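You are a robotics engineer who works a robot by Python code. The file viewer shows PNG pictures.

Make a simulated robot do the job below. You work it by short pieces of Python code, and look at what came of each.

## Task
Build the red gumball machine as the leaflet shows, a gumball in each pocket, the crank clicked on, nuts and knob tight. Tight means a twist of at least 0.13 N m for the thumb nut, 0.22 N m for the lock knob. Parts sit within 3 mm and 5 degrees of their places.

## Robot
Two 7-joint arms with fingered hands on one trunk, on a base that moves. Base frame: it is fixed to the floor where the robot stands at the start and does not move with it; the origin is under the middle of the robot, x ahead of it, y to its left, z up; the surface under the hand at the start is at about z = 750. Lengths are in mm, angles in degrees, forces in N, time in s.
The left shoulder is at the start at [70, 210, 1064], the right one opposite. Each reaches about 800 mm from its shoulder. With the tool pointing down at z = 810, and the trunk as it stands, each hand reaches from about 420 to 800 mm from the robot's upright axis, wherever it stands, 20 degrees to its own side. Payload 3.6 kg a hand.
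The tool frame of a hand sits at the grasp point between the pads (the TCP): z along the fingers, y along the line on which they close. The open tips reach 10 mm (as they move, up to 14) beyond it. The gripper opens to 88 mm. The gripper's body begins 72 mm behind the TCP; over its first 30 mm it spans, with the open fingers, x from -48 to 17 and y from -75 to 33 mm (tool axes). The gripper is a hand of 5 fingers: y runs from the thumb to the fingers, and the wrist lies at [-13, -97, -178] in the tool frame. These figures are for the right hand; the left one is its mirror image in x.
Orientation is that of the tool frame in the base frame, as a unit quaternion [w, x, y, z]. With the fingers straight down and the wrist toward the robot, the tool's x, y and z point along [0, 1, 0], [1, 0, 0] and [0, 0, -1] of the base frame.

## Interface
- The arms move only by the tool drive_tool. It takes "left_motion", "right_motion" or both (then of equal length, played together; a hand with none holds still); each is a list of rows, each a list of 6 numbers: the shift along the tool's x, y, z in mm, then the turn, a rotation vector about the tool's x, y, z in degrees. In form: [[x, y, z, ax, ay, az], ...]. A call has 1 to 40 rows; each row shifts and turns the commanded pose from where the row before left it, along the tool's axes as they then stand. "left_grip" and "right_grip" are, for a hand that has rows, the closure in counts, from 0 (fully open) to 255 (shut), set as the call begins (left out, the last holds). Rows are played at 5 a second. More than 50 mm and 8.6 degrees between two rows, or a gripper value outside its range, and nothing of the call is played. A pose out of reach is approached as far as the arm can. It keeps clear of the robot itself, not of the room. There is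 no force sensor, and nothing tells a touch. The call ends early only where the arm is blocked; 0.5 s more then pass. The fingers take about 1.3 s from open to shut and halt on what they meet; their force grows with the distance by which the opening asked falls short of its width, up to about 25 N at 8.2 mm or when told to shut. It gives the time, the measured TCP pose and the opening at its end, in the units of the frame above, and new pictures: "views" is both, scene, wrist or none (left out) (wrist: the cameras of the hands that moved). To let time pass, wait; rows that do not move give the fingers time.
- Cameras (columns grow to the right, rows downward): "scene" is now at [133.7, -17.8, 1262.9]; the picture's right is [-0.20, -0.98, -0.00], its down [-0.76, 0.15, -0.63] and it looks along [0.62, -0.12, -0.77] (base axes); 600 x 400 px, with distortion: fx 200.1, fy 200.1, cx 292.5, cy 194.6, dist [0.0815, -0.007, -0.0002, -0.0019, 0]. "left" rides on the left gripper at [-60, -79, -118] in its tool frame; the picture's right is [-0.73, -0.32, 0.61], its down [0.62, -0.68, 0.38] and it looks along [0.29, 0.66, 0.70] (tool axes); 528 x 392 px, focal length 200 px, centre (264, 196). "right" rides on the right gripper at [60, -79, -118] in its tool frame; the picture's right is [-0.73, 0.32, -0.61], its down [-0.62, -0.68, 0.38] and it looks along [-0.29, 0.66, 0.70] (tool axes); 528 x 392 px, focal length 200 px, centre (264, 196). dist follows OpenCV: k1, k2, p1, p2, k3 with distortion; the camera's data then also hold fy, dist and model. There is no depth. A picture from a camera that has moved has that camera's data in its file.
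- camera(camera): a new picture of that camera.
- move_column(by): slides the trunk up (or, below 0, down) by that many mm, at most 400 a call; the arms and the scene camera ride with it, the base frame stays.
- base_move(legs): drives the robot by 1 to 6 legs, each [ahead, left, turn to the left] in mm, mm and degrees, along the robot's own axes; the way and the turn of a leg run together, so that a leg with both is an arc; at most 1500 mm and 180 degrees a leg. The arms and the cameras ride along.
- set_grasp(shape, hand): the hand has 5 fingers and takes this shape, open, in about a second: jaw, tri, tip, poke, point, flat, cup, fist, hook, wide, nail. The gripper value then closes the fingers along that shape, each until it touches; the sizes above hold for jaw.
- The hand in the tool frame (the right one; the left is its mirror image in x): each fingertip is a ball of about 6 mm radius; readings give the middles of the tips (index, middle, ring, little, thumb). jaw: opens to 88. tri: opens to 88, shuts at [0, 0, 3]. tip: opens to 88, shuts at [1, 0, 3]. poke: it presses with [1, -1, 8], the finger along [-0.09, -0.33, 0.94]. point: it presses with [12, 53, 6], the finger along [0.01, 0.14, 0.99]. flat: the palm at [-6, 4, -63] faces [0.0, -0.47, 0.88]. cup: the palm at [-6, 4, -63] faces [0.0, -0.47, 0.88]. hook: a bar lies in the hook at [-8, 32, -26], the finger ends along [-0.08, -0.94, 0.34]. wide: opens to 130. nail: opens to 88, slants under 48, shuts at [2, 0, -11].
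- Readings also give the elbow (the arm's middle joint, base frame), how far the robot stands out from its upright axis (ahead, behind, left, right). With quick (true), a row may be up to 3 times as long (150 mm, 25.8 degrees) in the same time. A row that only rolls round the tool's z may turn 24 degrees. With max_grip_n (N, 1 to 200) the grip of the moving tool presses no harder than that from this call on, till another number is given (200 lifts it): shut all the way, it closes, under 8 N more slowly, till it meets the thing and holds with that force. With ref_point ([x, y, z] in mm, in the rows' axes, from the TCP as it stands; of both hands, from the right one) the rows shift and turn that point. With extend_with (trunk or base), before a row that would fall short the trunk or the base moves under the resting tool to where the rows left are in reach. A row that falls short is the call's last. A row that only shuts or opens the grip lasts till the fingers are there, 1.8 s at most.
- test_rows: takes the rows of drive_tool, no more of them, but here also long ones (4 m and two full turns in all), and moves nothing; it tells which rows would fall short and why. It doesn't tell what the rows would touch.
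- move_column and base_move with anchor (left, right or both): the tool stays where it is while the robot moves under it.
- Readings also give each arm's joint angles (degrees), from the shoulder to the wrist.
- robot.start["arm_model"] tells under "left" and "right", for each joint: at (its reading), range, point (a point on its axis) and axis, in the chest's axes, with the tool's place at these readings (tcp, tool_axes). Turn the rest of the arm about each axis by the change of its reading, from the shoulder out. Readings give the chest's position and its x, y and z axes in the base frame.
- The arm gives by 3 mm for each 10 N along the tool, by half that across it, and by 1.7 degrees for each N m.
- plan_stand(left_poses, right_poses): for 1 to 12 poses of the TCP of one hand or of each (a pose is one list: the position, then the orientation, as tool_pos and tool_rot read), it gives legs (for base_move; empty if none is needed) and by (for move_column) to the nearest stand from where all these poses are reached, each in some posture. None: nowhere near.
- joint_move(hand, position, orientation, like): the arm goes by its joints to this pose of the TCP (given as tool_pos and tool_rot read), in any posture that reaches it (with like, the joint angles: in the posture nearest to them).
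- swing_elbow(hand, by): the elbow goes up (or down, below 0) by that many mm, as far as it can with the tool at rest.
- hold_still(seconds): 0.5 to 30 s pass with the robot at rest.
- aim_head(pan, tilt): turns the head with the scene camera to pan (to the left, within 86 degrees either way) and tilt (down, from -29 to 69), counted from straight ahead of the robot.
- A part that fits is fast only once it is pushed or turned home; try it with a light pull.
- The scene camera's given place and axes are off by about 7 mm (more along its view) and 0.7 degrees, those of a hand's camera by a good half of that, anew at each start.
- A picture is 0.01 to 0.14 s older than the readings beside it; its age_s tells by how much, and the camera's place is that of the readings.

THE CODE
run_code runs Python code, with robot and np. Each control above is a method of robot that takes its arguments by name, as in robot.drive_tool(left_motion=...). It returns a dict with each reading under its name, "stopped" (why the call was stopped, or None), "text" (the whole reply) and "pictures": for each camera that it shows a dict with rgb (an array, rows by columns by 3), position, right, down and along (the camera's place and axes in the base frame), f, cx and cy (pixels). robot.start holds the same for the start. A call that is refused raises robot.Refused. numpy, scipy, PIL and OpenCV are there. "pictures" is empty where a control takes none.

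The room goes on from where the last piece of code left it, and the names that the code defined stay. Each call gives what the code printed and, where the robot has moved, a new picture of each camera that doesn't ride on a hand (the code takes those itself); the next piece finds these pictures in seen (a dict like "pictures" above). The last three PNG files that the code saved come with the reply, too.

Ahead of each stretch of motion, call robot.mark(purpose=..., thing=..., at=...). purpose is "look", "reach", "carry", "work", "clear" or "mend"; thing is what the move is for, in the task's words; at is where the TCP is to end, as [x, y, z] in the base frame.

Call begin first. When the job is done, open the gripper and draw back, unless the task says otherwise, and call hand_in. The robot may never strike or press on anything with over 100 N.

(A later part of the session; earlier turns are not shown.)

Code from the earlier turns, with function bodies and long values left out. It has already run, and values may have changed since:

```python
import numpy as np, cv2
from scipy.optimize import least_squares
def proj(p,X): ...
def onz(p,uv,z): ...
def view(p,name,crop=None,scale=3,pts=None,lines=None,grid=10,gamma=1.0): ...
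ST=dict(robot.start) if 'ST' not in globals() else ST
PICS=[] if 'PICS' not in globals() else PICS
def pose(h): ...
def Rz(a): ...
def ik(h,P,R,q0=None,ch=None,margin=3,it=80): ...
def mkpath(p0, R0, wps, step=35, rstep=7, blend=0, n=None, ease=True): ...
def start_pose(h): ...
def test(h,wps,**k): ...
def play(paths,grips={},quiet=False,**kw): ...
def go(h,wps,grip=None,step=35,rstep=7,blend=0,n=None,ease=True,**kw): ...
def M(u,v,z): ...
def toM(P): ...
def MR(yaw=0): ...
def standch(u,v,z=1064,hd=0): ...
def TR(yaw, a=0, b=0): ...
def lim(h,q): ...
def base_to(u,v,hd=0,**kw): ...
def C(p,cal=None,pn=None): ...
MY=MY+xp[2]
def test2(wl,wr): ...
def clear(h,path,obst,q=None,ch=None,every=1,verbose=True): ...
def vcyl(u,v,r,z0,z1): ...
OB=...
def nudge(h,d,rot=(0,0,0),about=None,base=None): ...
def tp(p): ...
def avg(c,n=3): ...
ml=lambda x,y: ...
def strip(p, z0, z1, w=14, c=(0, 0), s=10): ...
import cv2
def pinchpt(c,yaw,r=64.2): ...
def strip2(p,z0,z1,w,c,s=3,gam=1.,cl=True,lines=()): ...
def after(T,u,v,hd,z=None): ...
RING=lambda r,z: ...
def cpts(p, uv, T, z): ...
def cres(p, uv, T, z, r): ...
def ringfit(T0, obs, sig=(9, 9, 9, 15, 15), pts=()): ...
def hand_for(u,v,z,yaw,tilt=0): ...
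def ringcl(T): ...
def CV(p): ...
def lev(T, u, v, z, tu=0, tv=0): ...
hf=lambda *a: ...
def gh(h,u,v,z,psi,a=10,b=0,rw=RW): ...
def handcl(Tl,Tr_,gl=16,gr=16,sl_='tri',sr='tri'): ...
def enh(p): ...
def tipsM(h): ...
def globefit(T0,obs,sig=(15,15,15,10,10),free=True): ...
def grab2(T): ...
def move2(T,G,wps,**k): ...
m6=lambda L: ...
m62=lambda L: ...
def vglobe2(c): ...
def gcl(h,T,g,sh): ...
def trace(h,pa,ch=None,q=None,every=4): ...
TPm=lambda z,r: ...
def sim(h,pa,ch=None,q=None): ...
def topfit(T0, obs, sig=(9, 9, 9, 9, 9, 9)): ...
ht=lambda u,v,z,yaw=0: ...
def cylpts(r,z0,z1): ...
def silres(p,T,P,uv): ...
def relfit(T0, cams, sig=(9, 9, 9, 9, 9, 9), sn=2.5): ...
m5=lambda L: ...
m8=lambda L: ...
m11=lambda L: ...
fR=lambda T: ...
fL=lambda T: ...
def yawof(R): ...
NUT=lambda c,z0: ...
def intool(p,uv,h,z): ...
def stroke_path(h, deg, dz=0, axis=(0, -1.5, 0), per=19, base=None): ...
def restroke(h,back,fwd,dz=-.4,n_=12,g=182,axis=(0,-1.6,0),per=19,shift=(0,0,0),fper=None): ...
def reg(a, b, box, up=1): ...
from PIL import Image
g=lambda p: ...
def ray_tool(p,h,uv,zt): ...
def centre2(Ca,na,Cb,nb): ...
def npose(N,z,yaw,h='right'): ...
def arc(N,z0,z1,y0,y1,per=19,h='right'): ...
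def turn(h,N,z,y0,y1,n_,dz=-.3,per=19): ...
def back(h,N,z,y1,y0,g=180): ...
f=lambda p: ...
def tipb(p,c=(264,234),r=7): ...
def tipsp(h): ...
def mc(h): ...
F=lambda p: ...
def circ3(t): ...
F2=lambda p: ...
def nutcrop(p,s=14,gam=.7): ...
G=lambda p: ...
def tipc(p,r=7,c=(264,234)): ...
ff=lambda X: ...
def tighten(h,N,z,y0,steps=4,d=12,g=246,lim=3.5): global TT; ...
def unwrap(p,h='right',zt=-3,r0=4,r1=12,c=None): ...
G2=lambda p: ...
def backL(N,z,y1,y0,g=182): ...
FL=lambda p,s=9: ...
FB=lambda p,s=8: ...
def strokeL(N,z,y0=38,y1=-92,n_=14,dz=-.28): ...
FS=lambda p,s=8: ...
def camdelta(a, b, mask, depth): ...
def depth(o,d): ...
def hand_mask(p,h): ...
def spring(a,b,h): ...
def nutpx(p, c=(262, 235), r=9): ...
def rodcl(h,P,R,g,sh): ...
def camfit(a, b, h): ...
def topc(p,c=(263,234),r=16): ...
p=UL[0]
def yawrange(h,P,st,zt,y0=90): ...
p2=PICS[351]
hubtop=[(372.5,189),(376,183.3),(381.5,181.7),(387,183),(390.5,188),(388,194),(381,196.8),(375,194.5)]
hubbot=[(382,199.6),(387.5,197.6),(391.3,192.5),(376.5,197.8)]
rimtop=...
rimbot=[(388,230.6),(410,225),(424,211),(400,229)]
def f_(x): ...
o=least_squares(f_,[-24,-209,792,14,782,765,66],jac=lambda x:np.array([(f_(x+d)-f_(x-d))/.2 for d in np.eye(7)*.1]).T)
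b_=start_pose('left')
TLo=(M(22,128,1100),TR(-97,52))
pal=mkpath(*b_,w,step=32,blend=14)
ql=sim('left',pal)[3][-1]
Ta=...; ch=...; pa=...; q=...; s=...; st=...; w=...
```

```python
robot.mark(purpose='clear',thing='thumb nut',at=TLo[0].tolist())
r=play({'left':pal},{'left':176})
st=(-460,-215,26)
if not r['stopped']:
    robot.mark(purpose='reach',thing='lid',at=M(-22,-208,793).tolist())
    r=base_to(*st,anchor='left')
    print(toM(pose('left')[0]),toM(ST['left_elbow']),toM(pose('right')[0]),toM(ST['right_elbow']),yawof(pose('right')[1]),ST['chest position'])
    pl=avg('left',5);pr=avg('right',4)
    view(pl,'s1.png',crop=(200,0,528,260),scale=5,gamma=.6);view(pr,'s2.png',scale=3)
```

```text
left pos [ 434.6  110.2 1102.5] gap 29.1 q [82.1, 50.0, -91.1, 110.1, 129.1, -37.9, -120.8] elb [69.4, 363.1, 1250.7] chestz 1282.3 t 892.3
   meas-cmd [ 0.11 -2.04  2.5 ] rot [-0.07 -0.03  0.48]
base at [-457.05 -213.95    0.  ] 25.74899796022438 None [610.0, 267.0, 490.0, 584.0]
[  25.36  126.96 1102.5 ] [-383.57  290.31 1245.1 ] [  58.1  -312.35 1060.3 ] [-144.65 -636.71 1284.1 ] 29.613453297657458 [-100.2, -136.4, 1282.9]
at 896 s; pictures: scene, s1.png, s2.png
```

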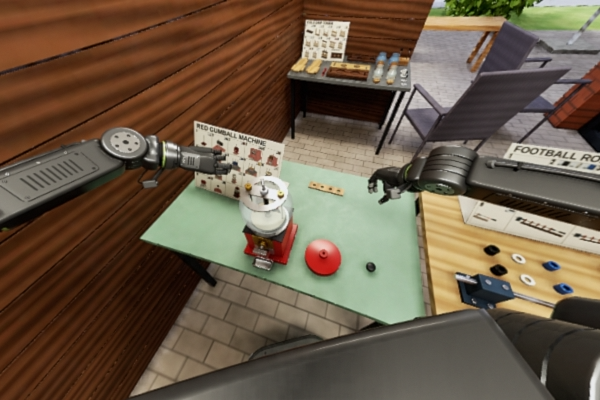

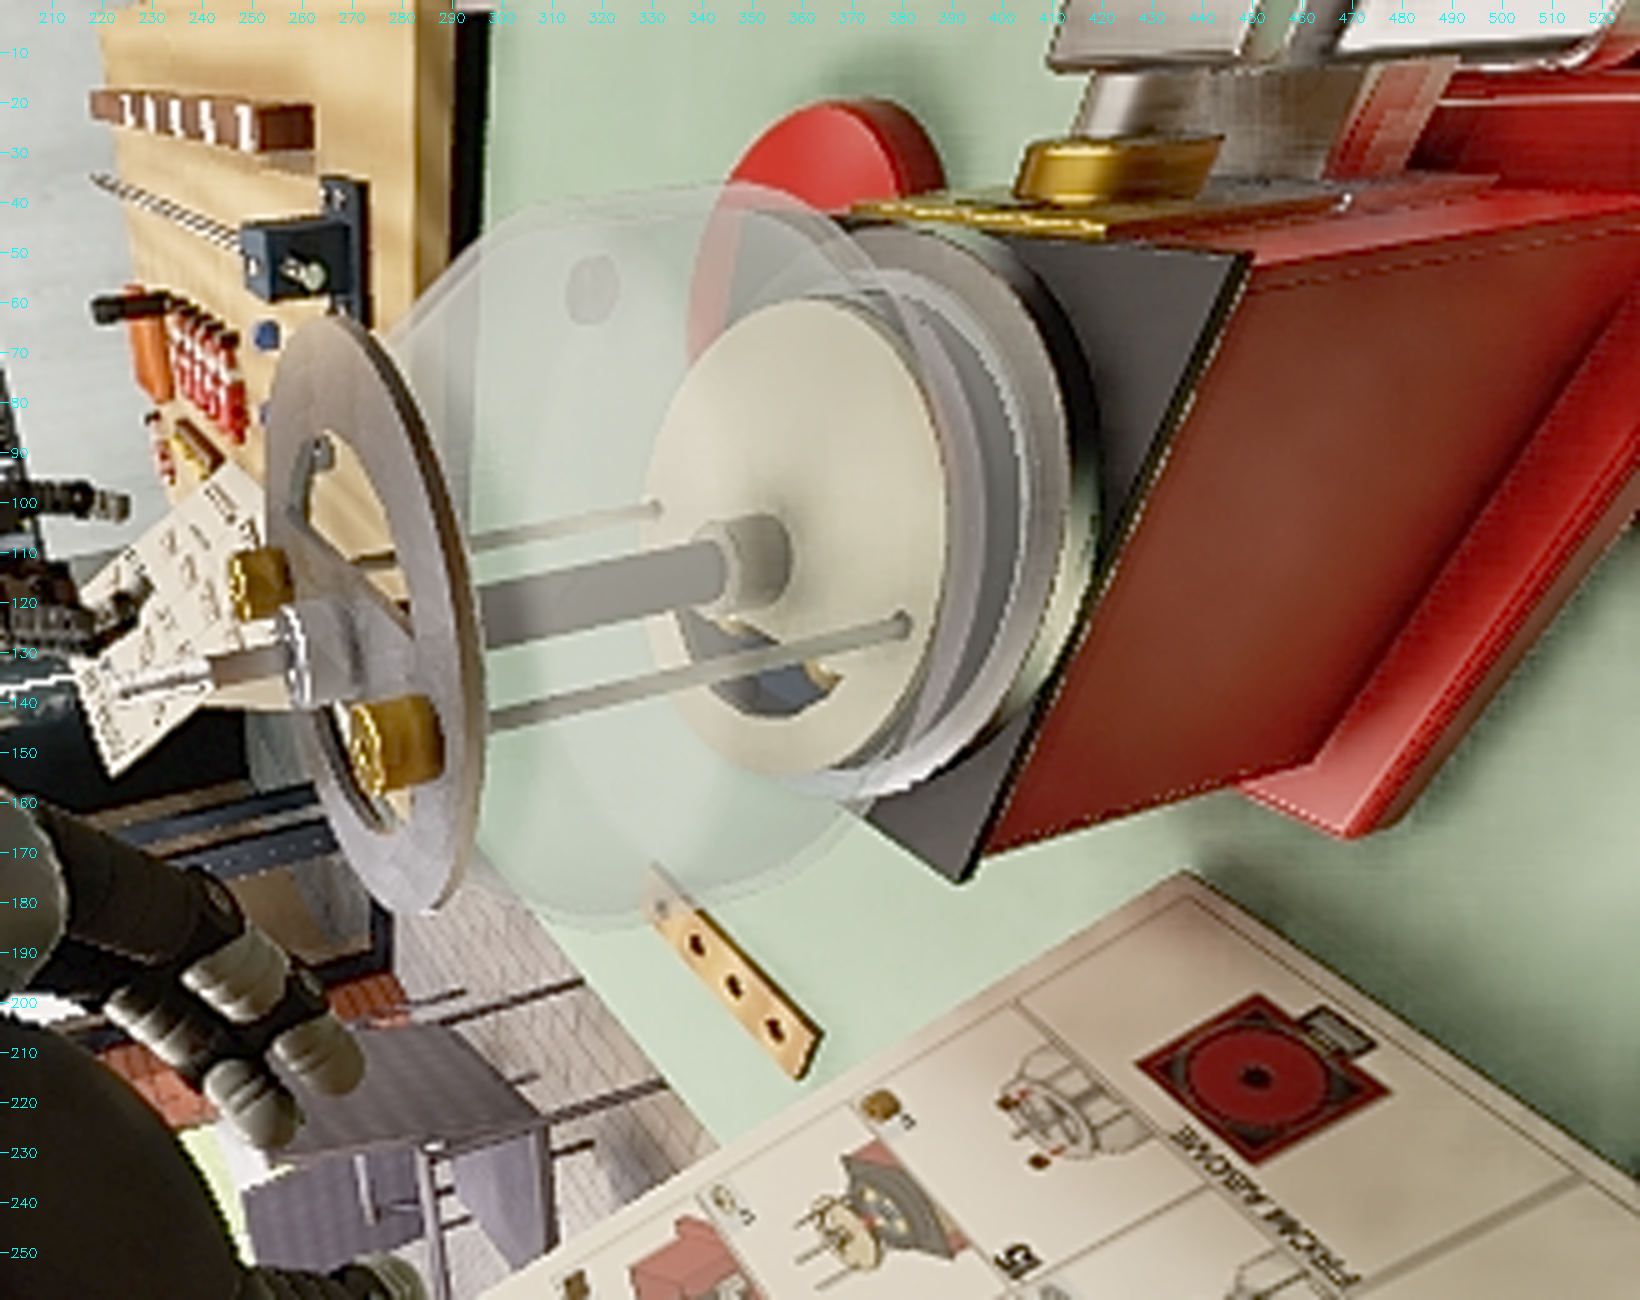

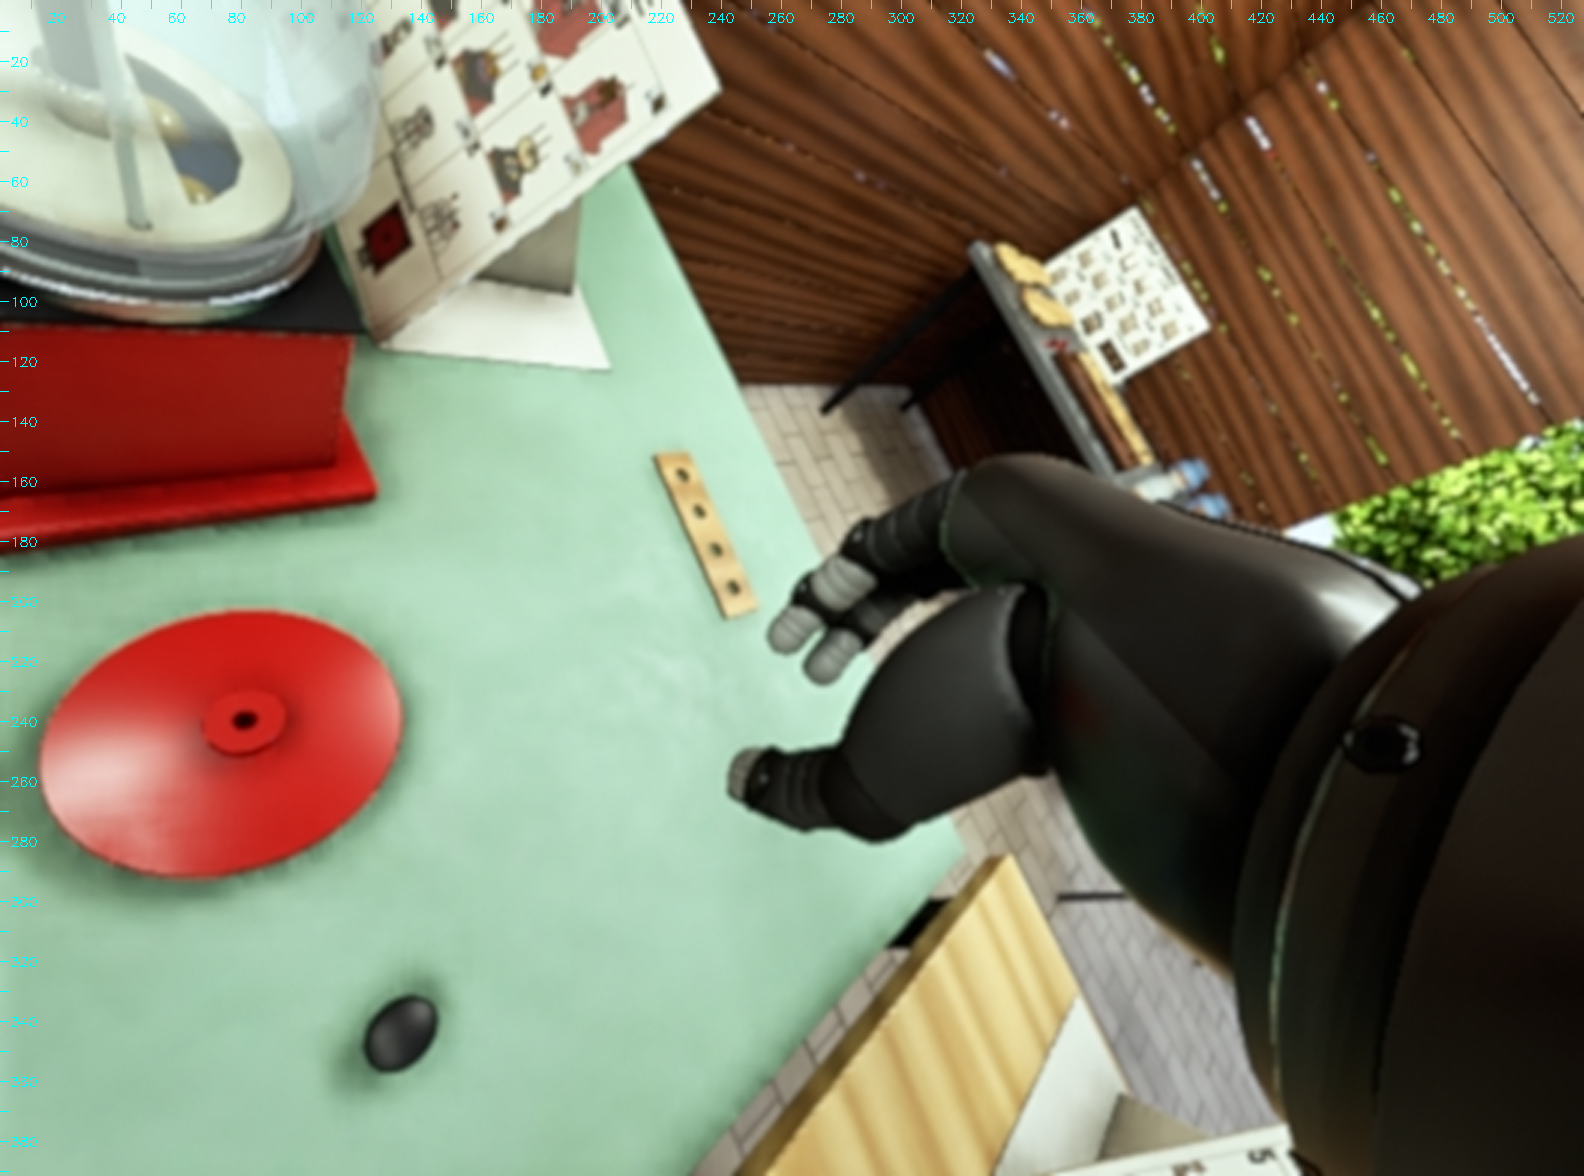

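```python
view(pl,'s1.png',crop=(360,35,528,190),scale=9,gamma=.6)
view(PICS[287],'s2.png',crop=(360,35,528,190),scale=9,gamma=.6)
view(pr,'s3.png',crop=(0,85,145,195),scale=10,gamma=.6)
```

```text
at 896 s; pictures: s1.png, s2.png, s3.png
```

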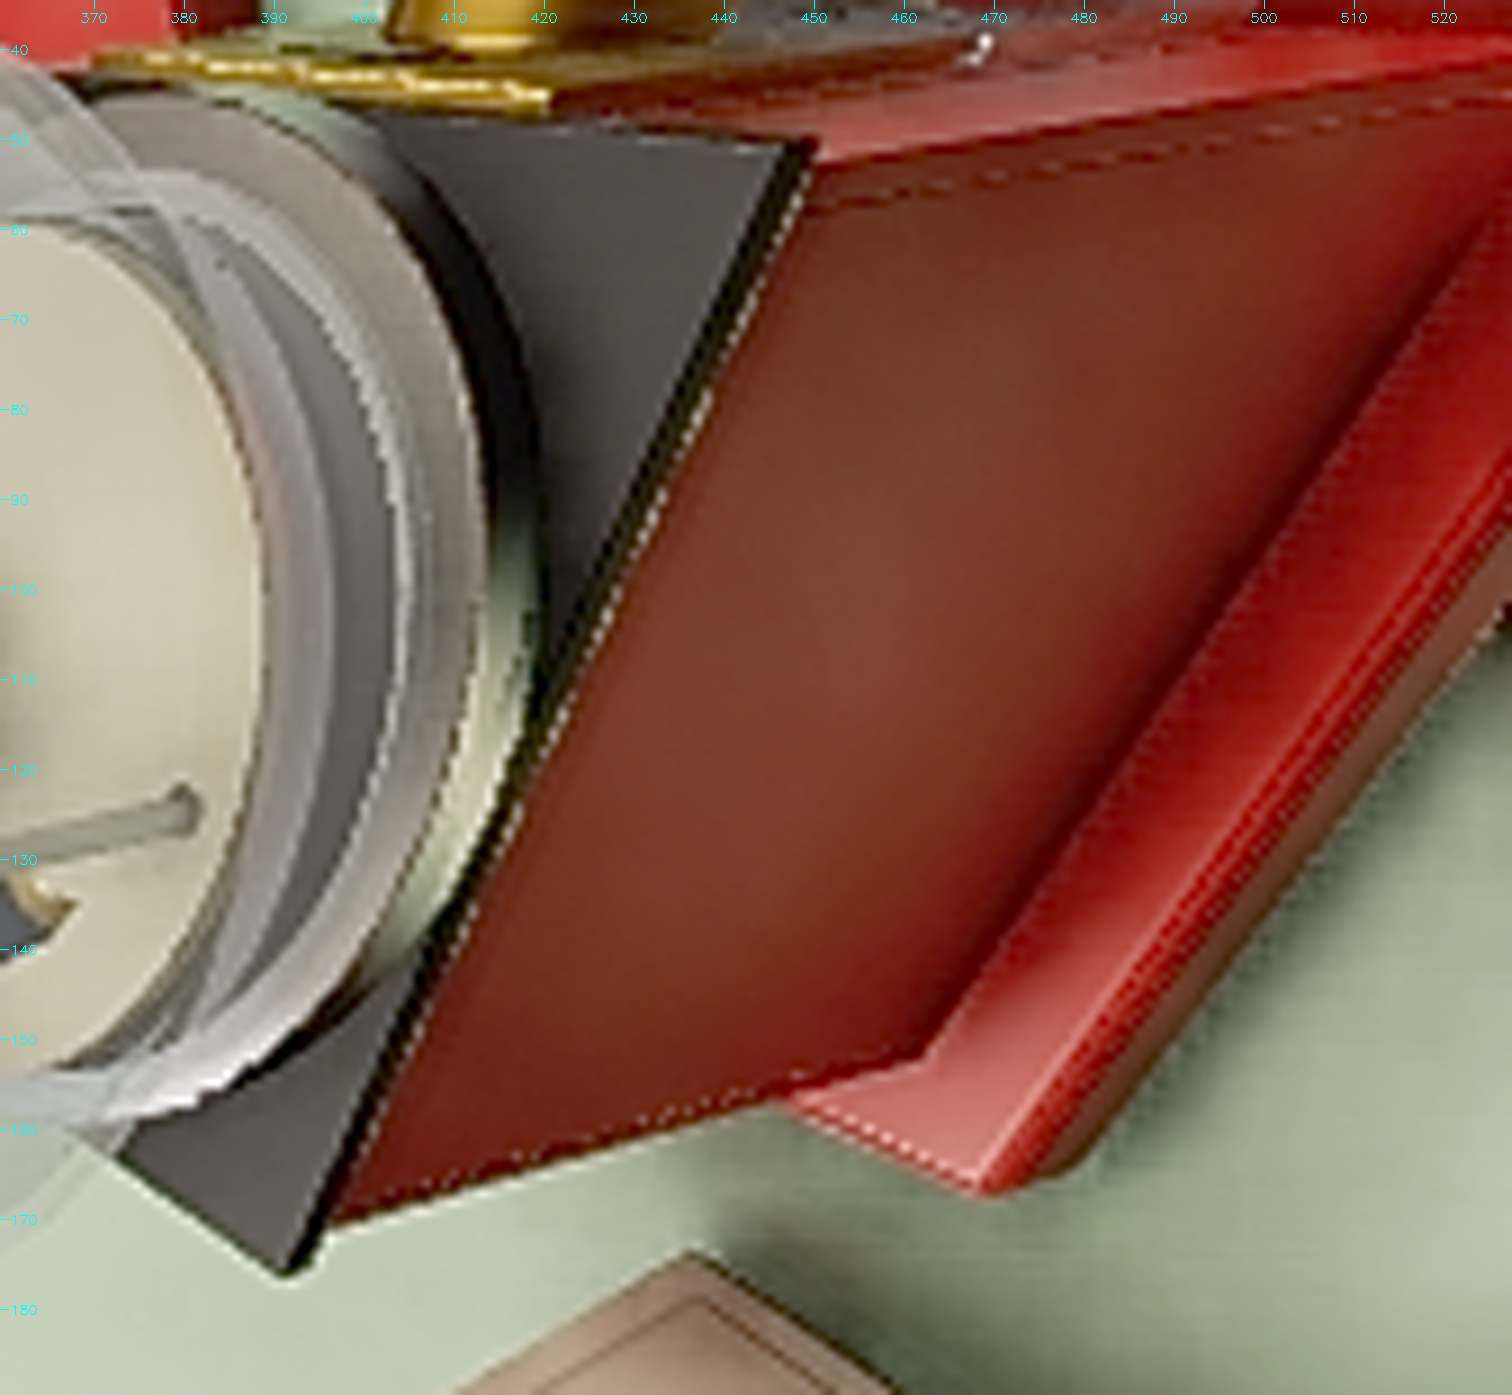

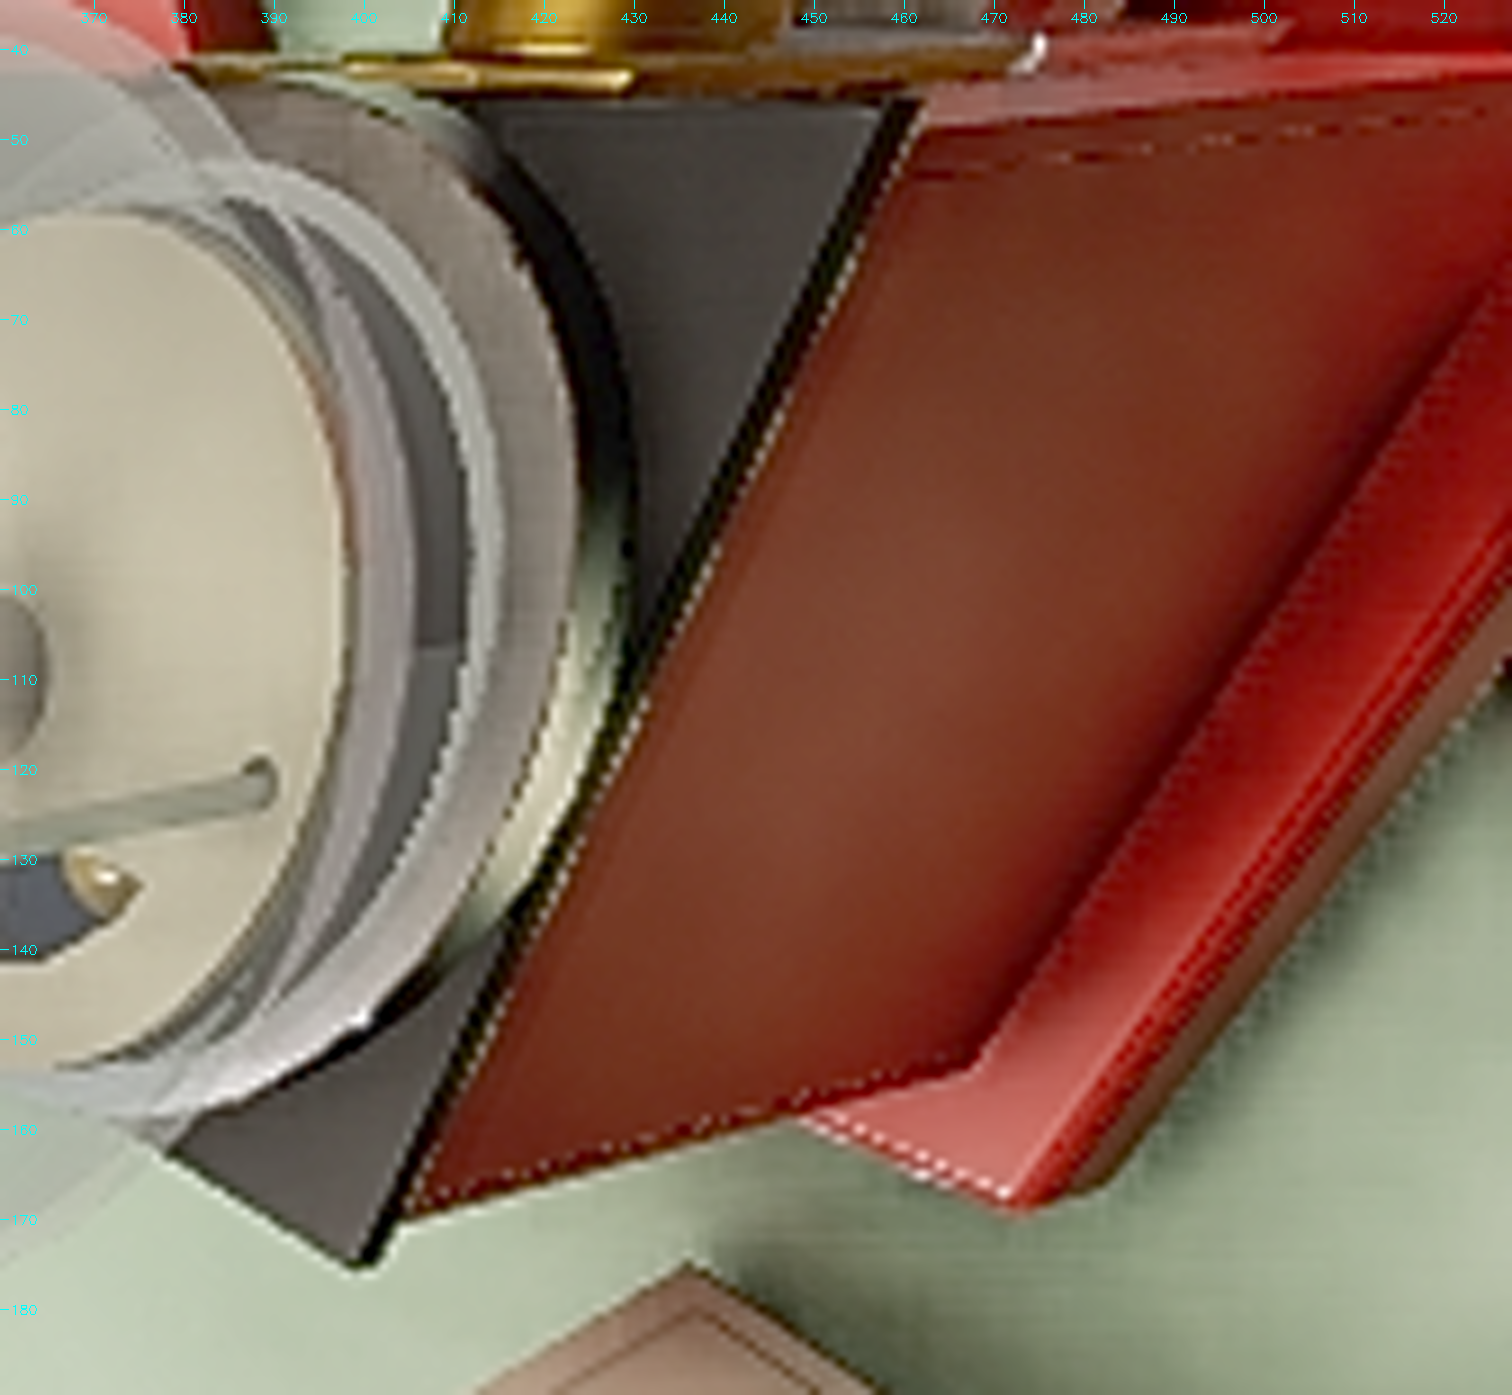

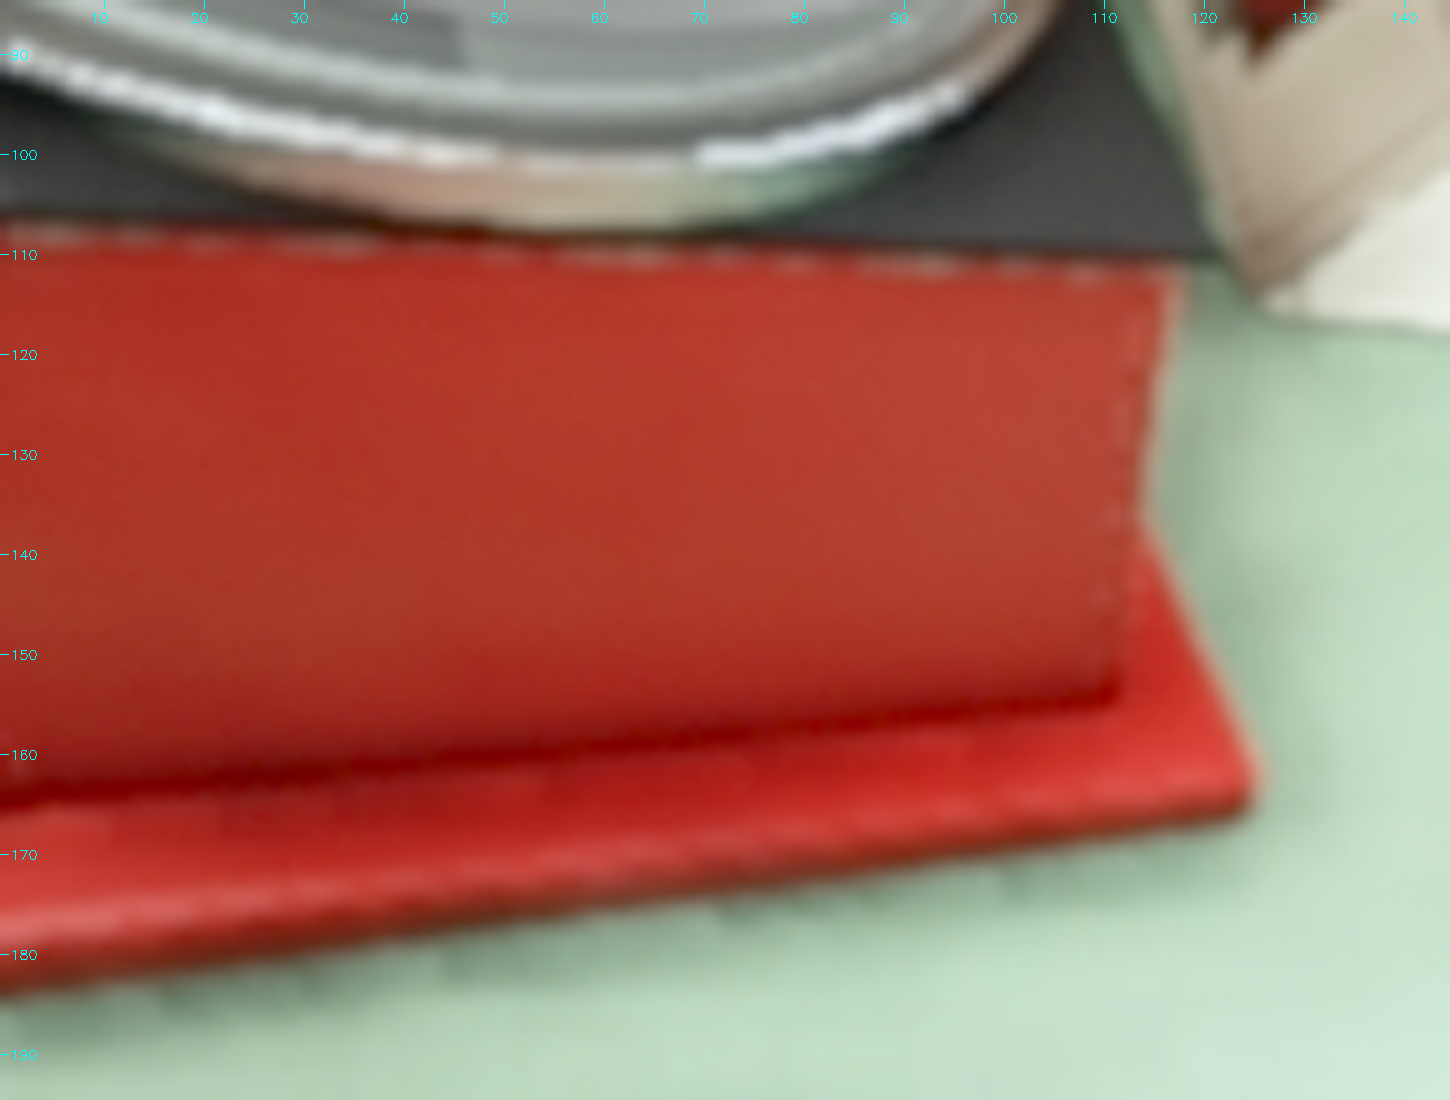

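```python
def tm(p,uv,z): return toM(onz(C(p),np.array(uv,float).reshape(-1,2),z))[:,:2].round(1).tolist()
for nm,p_,bd,bs,rr,hp in (('now',pl,[(462,152),(495,104),(527,58)],[(468,165.5),(500,122),(527,85)],[(447,157),(468,166.5)],[(391,175.8),(446.8,50.7)]),
                       ('before',PICS[287],[(468,153.5),(500,104),(527,66)],[(472,168),(500,131),(527,95)],[(449,158.5),(472,168)],[(399,175),(457.8,45.8)]),
                       ('right',pr,[(111.5,155.3),(60,159.8),(0,165.3)],[(123,163),(60,170),(0,177.5)],[(114,137),(125,161)],[(122,109.8),(0,105.5)])):
    print(nm,'body',tm(p_,bd,770),'base',tm(p_,bs,770),'rear',tm(p_,rr,770),'hopper',tm(p_,hp,897))
```

```text
now body [[68.7, 57.2], [0.6, 60.2], [-47.4, 62.6]] base [[83.1, 73.2], [18.2, 75.6], [-23.5, 76.9]] rear [[84.4, 42.8], [84.4, 74.0]] hopper [[73.7, 57.8], [-66.4, 62.9]]
before body [[67.4, 63.2], [-1.5, 62.6], [-42.3, 64.3]] base [[84.1, 77.9], [27.5, 79.5], [-15.5, 80.5]] rear [[85.1, 44.7], [84.1, 77.9]] hopper [[71.9, 63.6], [-68.4, 64.0]]
right body [[65.2, -67.5], [-4.9, -65.0], [-66.5, -63.2]] base [[77.2, -86.6], [-10.1, -83.1], [-70.9, -82.0]] rear [[82.8, -28.6], [81.9, -83.0]] hopper [[69.8, -69.1], [-42.1, -67.2]]
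at 896 s; pictures: none, as the robot has not moved
```

```python
h='right';print(toM(onz(CV(pr),(81.5,239.6),797)))
b_=start_pose(h);w=[(M(0,-232,900),TR(52)),(M(-22,-208,826),TR(57))]
pa=mkpath(*b_,w,step=40,blend=20);print(sim(h,pa)[:3]);clear(h,pa,{k:OB[k] for k in('tab2','globe','stub','hop','top')})
t=test(h,w+[(M(-22,-208,793),TR(57))]);print(t[:100])
if t.startswith('every'):
    robot.mark(purpose='reach',thing='lid',at=M(-22,-208,793).tolist())
    r=play({h:pa},{h:120});pr=avg('right',4);print(toM(pose(h)[0]),mc(h),tipsp(h))
    view(pr,'s1.png',crop=(160,150,340,330),scale=7,gamma=.8)
```

```text
[ -21.71 -209.68  797.  ]
(10, np.float64(0.1), 8)
right rows 9 ikerr 0.1 {'tab2': (269, 8, 'fore'), 'globe': (91, 8, 'hand6'), 'stub': (235, 8, 'fore'), 'hop': (109, 8, 'hand6'), 'top': (143, 5, 'hand6')} q [  70   55 -125  113    1  -34   84]
every row is in reach
right fingertips at the last pose, as now bent (base frame): [[336.0, -192.0, 
right pos [ 328.8 -212.2  826.8] gap 45.6 q [65.9, 57.3, -119.8, 114.4, 3.1, -34.3, 78.9] elb [242.0, -515.0, 1193.4] chestz 1283.4 t 899.2
   meas-cmd [-0.36 -2.36  0.8 ] rot [ 0.11 -0.04 -0.15]
[ -22.88 -210.07  827.79] [-0.9 -2.1  1.8] [[7.5, 29.3, 3.5], [-6.8, 29.7, 3.2], [0.0, -30.0, 3.1]]
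at 899 s; pictures: scene, s1.png
```

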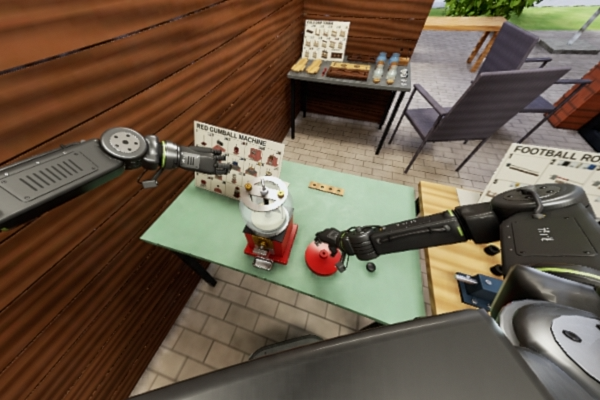

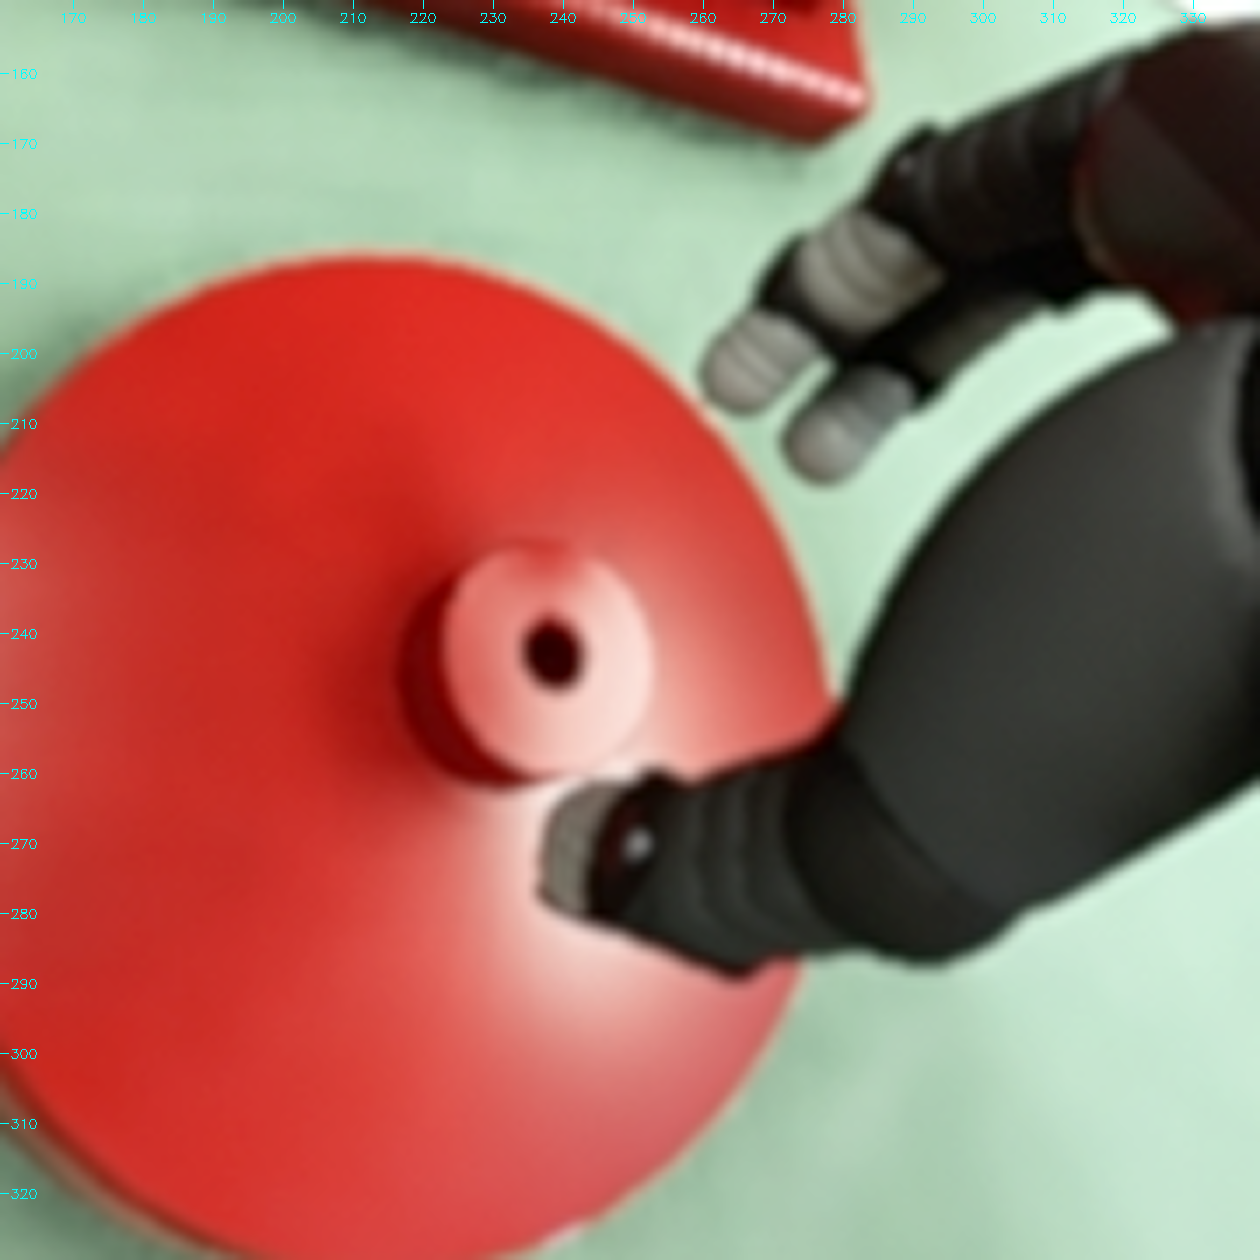

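```python
pA=[p for p in PICS if p['cam']=='right'][-2];pB=pr
ht=[(223,241),(225.5,232.5),(236,226.5),(247,230.5),(253,243),(249,255.5),(238,260.5),(227,254)];hb=[(216.3,245),(219,236.5),(220,256),(230,262)]
rimB=[(212,185.8),(240,192),(262,210),(276,240),(273.5,290),(255,318),(165,207),(190,190.5),(170,316)]
rimA=[(84,202.8),(133.5,238),(66,292.5),(13,253),(40,213),(115,210),(110,275)]
def f_(x):
    T=(M(x[0],x[1],0),Rz(MY));return np.r_[cres(pB,ht,T,x[2],x[3]),cres(pB,hb,T,x[4],x[3]),cres(pB,rimB,T,x[5],x[6]),cres(pA,rimA,T,x[5],x[6]),2*(proj(C(pB),M(x[0],x[1],x[2])[None])[0]-(238.6,243.0)),2*(proj(C(pA),M(x[0],x[1],x[2])[None])[0]-(81.5,239.6))]
o=least_squares(f_,[-22,-209,797,14,784,774,65],jac=lambda x:np.array([(f_(x+d)-f_(x-d))/.2 for d in np.eye(7)*.1]).T);print(o.x.round(1),o.fun.round(1))
LID=o.x
for zt in (794,797,800): print(zt,intool(pB,(238.6,243.0),'right',tp(pB)[0][2]-zt))
```

```text
[ -21.7 -208.7  790.4   15.1  778.   766.8   67.5] [ 0.1  0.1 -0.2  0.3  0.3 -0.4 -0.   0.2  0.4  0.  -0.  -0.7 -0.4  0.5  0.5 -0.4  0.   1.  -0.1 -1.1  1.4 -0.3 -0.5  0.  -1.   1.3 -0.  -2.5  0.1 -0.2 -0.3
  0.9]
794 [ 1.2  -0.31 33.79]
797 [ 2.36 -1.89 30.79]
800 [ 3.52 -3.47 27.79]
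at 899 s; pictures: none, as the robot has not moved
```

```python
ni=intool(pB,(238.6,243.0),'right',34.3);b_=start_pose(h);P1=b_[0]+b_[1]@np.array([ni[0]-1.8,ni[1]+1.3,0])
r=go(h,[(P1+[0,0,-18],b_[1],12),(P1+[0,0,-32],b_[1],7)]);pC=avg('right',4);print(toM(pose(h)[0]),mc(h),tipsp(h))
view(pC,'s1.png',crop=(215,185,315,285),scale=11,gamma=.7)
pl=avg('left',4);view(pl,'s2.png',crop=(310,10,400,100),scale=11,gamma=.7)
```

```text
right pos [ 328.  -210.9  795.5] gap 45.6 q [59.9, 54.4, -117.1, 108.0, -1.5, -32.1, 81.6] elb [244.6, -504.1, 1172.7] chestz 1283.4 t 900.7
   meas-cmd [-2.61 -1.42  1.5 ] rot [ 0.11 -0.04 -0.15]
[ -21.59 -206.89  794.05] [-1.   0.5  0.1] [[7.5, 29.3, 3.5], [-6.8, 29.7, 3.2], [0.0, -30.0, 3.1]]
at 901 s; pictures: scene, s1.png, s2.png
```

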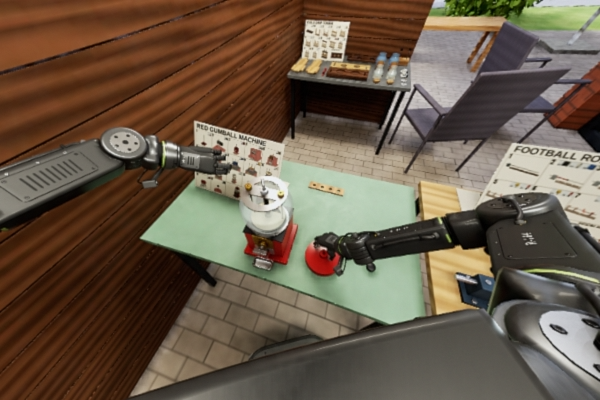

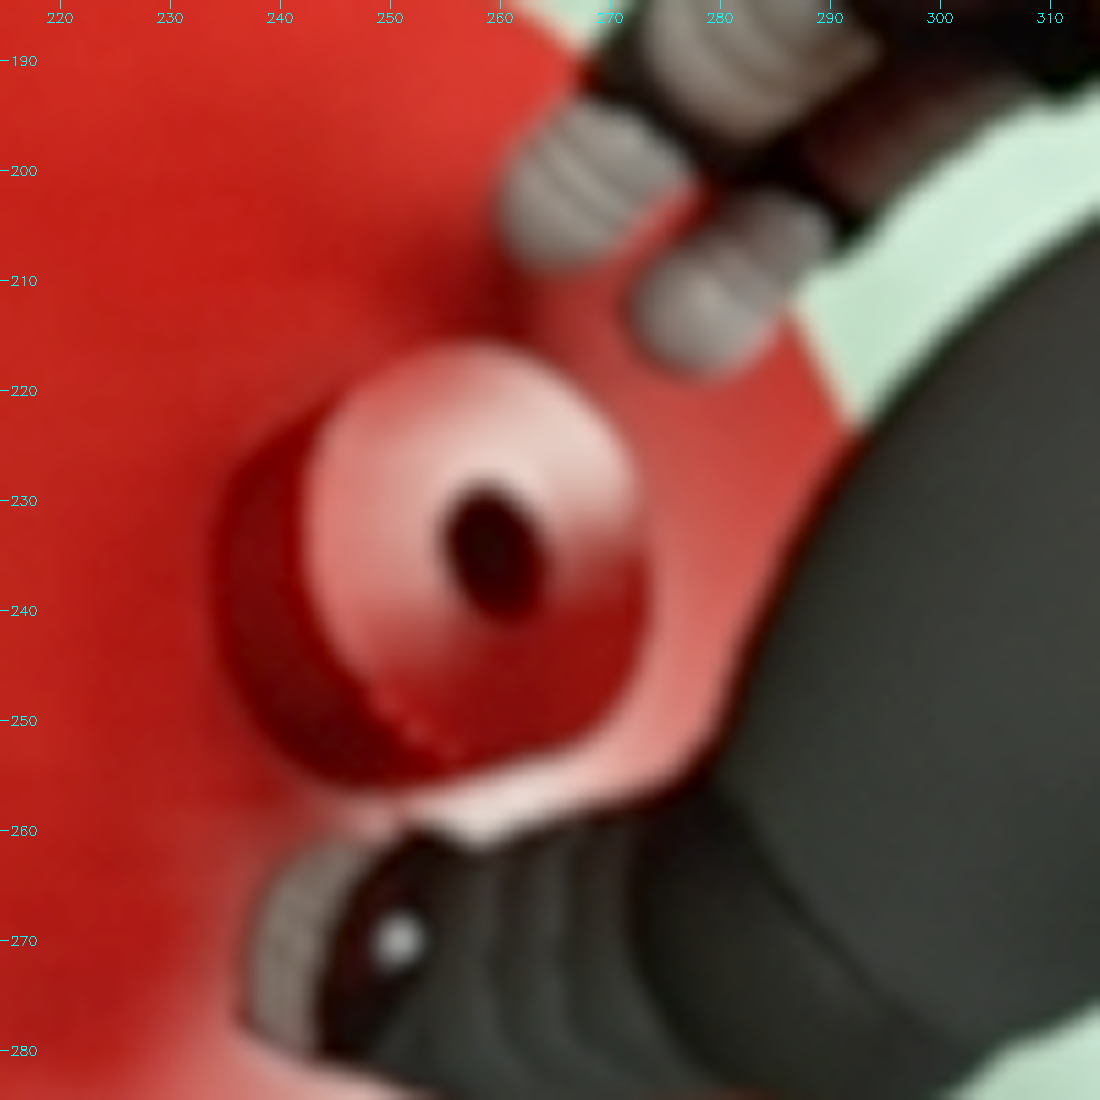

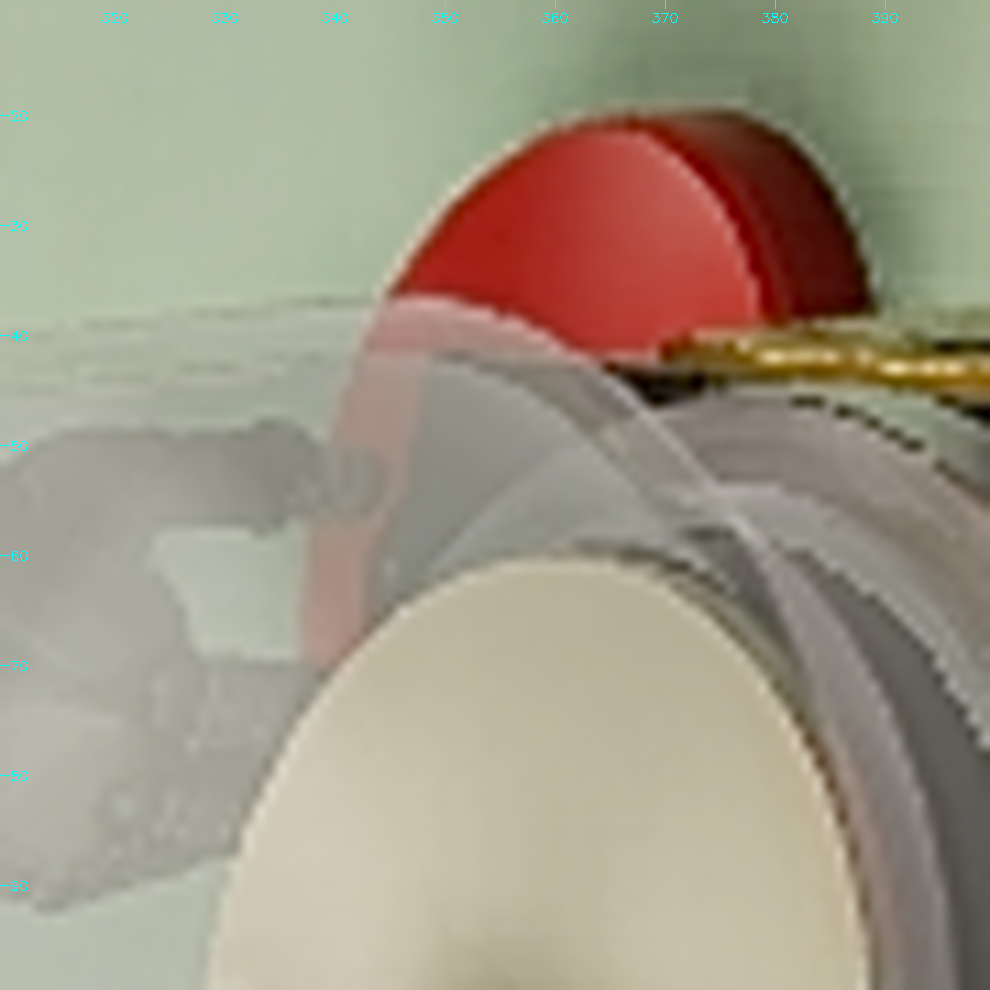

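```python
sh_=np.array([ni[0]-1.8,ni[1]+1.3]);htC=[(242,233),(245,221.5),(257,215.5),(268,220),(274,236),(270,250),(262,253.5),(249,248)];hbC=[(233.8,238),(237,225),(237,251),(247,256.5)]
for zt in (-4,-2,0,2,4,6):
    a=intool(pB,(238.6,243.0),'right',zt+32)[:2]-sh_;b=intool(pC,(259.5,234.6),'right',zt)[:2]
    rB=np.mean([np.linalg.norm(intool(pB,q_,'right',zt+32)[:2]-a-sh_) for q_ in ht]);rC=np.mean([np.linalg.norm(intool(pC,q_,'right',zt)[:2]-b) for q_ in htC])
    print(zt,a.round(1),b.round(1),round(rB,2),round(rC,2))
def f_(x):
    T=(M(x[0],x[1],0),Rz(MY));return np.r_[cres(pl,[(346,35),(352,27),(364,20.6),(372,23.5),(378,33),(378.7,38),(337.2,66)],T,x[2],x[3]),cres(pl,[(376,19.5),(383,23.5),(388.5,35)],T,751.7,x[3]),(x[3]-66)/1.5]
o=least_squares(f_,[-22,-209,772,66],jac=lambda x:np.array([(f_(x+d)-f_(x-d))/.2 for d in np.eye(4)*.1]).T);print(o.x.round(1),o.fun.round(1))
```

```text
-4 [ 4.2 -4.6] [ 4.3 -5.4] 14.28 14.05
-2 [ 3.5 -3.6] [ 3.3 -4.1] 14.48 14.3
0 [ 2.7 -2.5] [ 2.3 -2.7] 14.67 14.55
2 [ 1.9 -1.5] [ 1.3 -1.4] 14.87 14.8
4 [ 1.1 -0.4] [ 0.4 -0.1] 15.07 15.05
6 [0.4 0.7] [-0.6  1.2] 15.27 15.3
[ -24.  -208.4  773.7   65.8] [-0.4 -0.4 -0.   0.1  0.1 -0.5  0.2  0.3  0.2 -0.2 -0.2]
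at 901 s; pictures: none, as the robot has not moved
```

```python
r=play({h:[nudge(h,(0,0,-3)),nudge(h,(0,0,-5.5))]},{h:140})
r=play({h:[start_pose(h)]*4},{h:255},max_grip_n=12);print(tipsp(h),circ3(tipsp(h)),mc(h));pD=avg('right',4)
robot.mark(purpose='carry',thing='lid',at=M(-6,-2,1092).tolist())
r=go(h,[nudge(h,(0,0,24))+(8,)]);print(tipsp(h),circ3(tipsp(h)),mc(h));pE=avg('right',4)
ff=lambda p:cv2.resize((255*(p['rgb'][150:345,130:320]/255.)**.75).astype(np.uint8),None,fx=5,fy=5,interpolation=cv2.INTER_CUBIC)
Image.fromarray(np.hstack([ff(pD),ff(pE)])).save('s1.png')
```

```text
right pos [ 330.2 -210.9  788.5] gap 39.7 q [58.9, 53.8, -116.6, 106.7, -2.1, -31.6, 82.0] elb [240.6, -501.7, 1168.2] chestz 1283.4 t 901.6
   meas-cmd [-0.41 -1.42  0.  ] rot [ 0.11 -0.04 -0.15]
right pos [ 329.5 -210.   789.3] gap 19.9 q [58.9, 53.9, -116.5, 106.8, -2.2, -31.6, 82.1] elb [240.9, -501.4, 1170.4] chestz 1283.4 t 903.4
   meas-cmd [-1.11 -0.52  0.8 ] rot [ 0.06 -0.15 -0.15]
[[8.4, 14.4, 3.2], [-7.9, 12.1, 3.2], [-0.2, -20.2, 2.5]] (array([ 2.5, -2.5]), 17.9) [-1.  -0.7  0.8]
right pos [ 329.4 -211.3  811.9] gap 18.7 q [64.2, 55.8, -119.5, 111.7, 1.1, -33.4, 80.7] elb [244.7, -508.5, 1184.4] chestz 1281.4 t 905.1
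   meas-cmd [-1.21 -1.82 -0.6 ] rot [ 0.11 -0.04 -0.15]
[[7.8, 15.0, 3.0], [-7.9, 12.1, 3.2], [-0.8, -20.4, 3.0]] (array([ 2.9, -2.6]), 18.2) [-0.9 -2.  -0.6]
at 905 s; pictures: scene, s1.png
```

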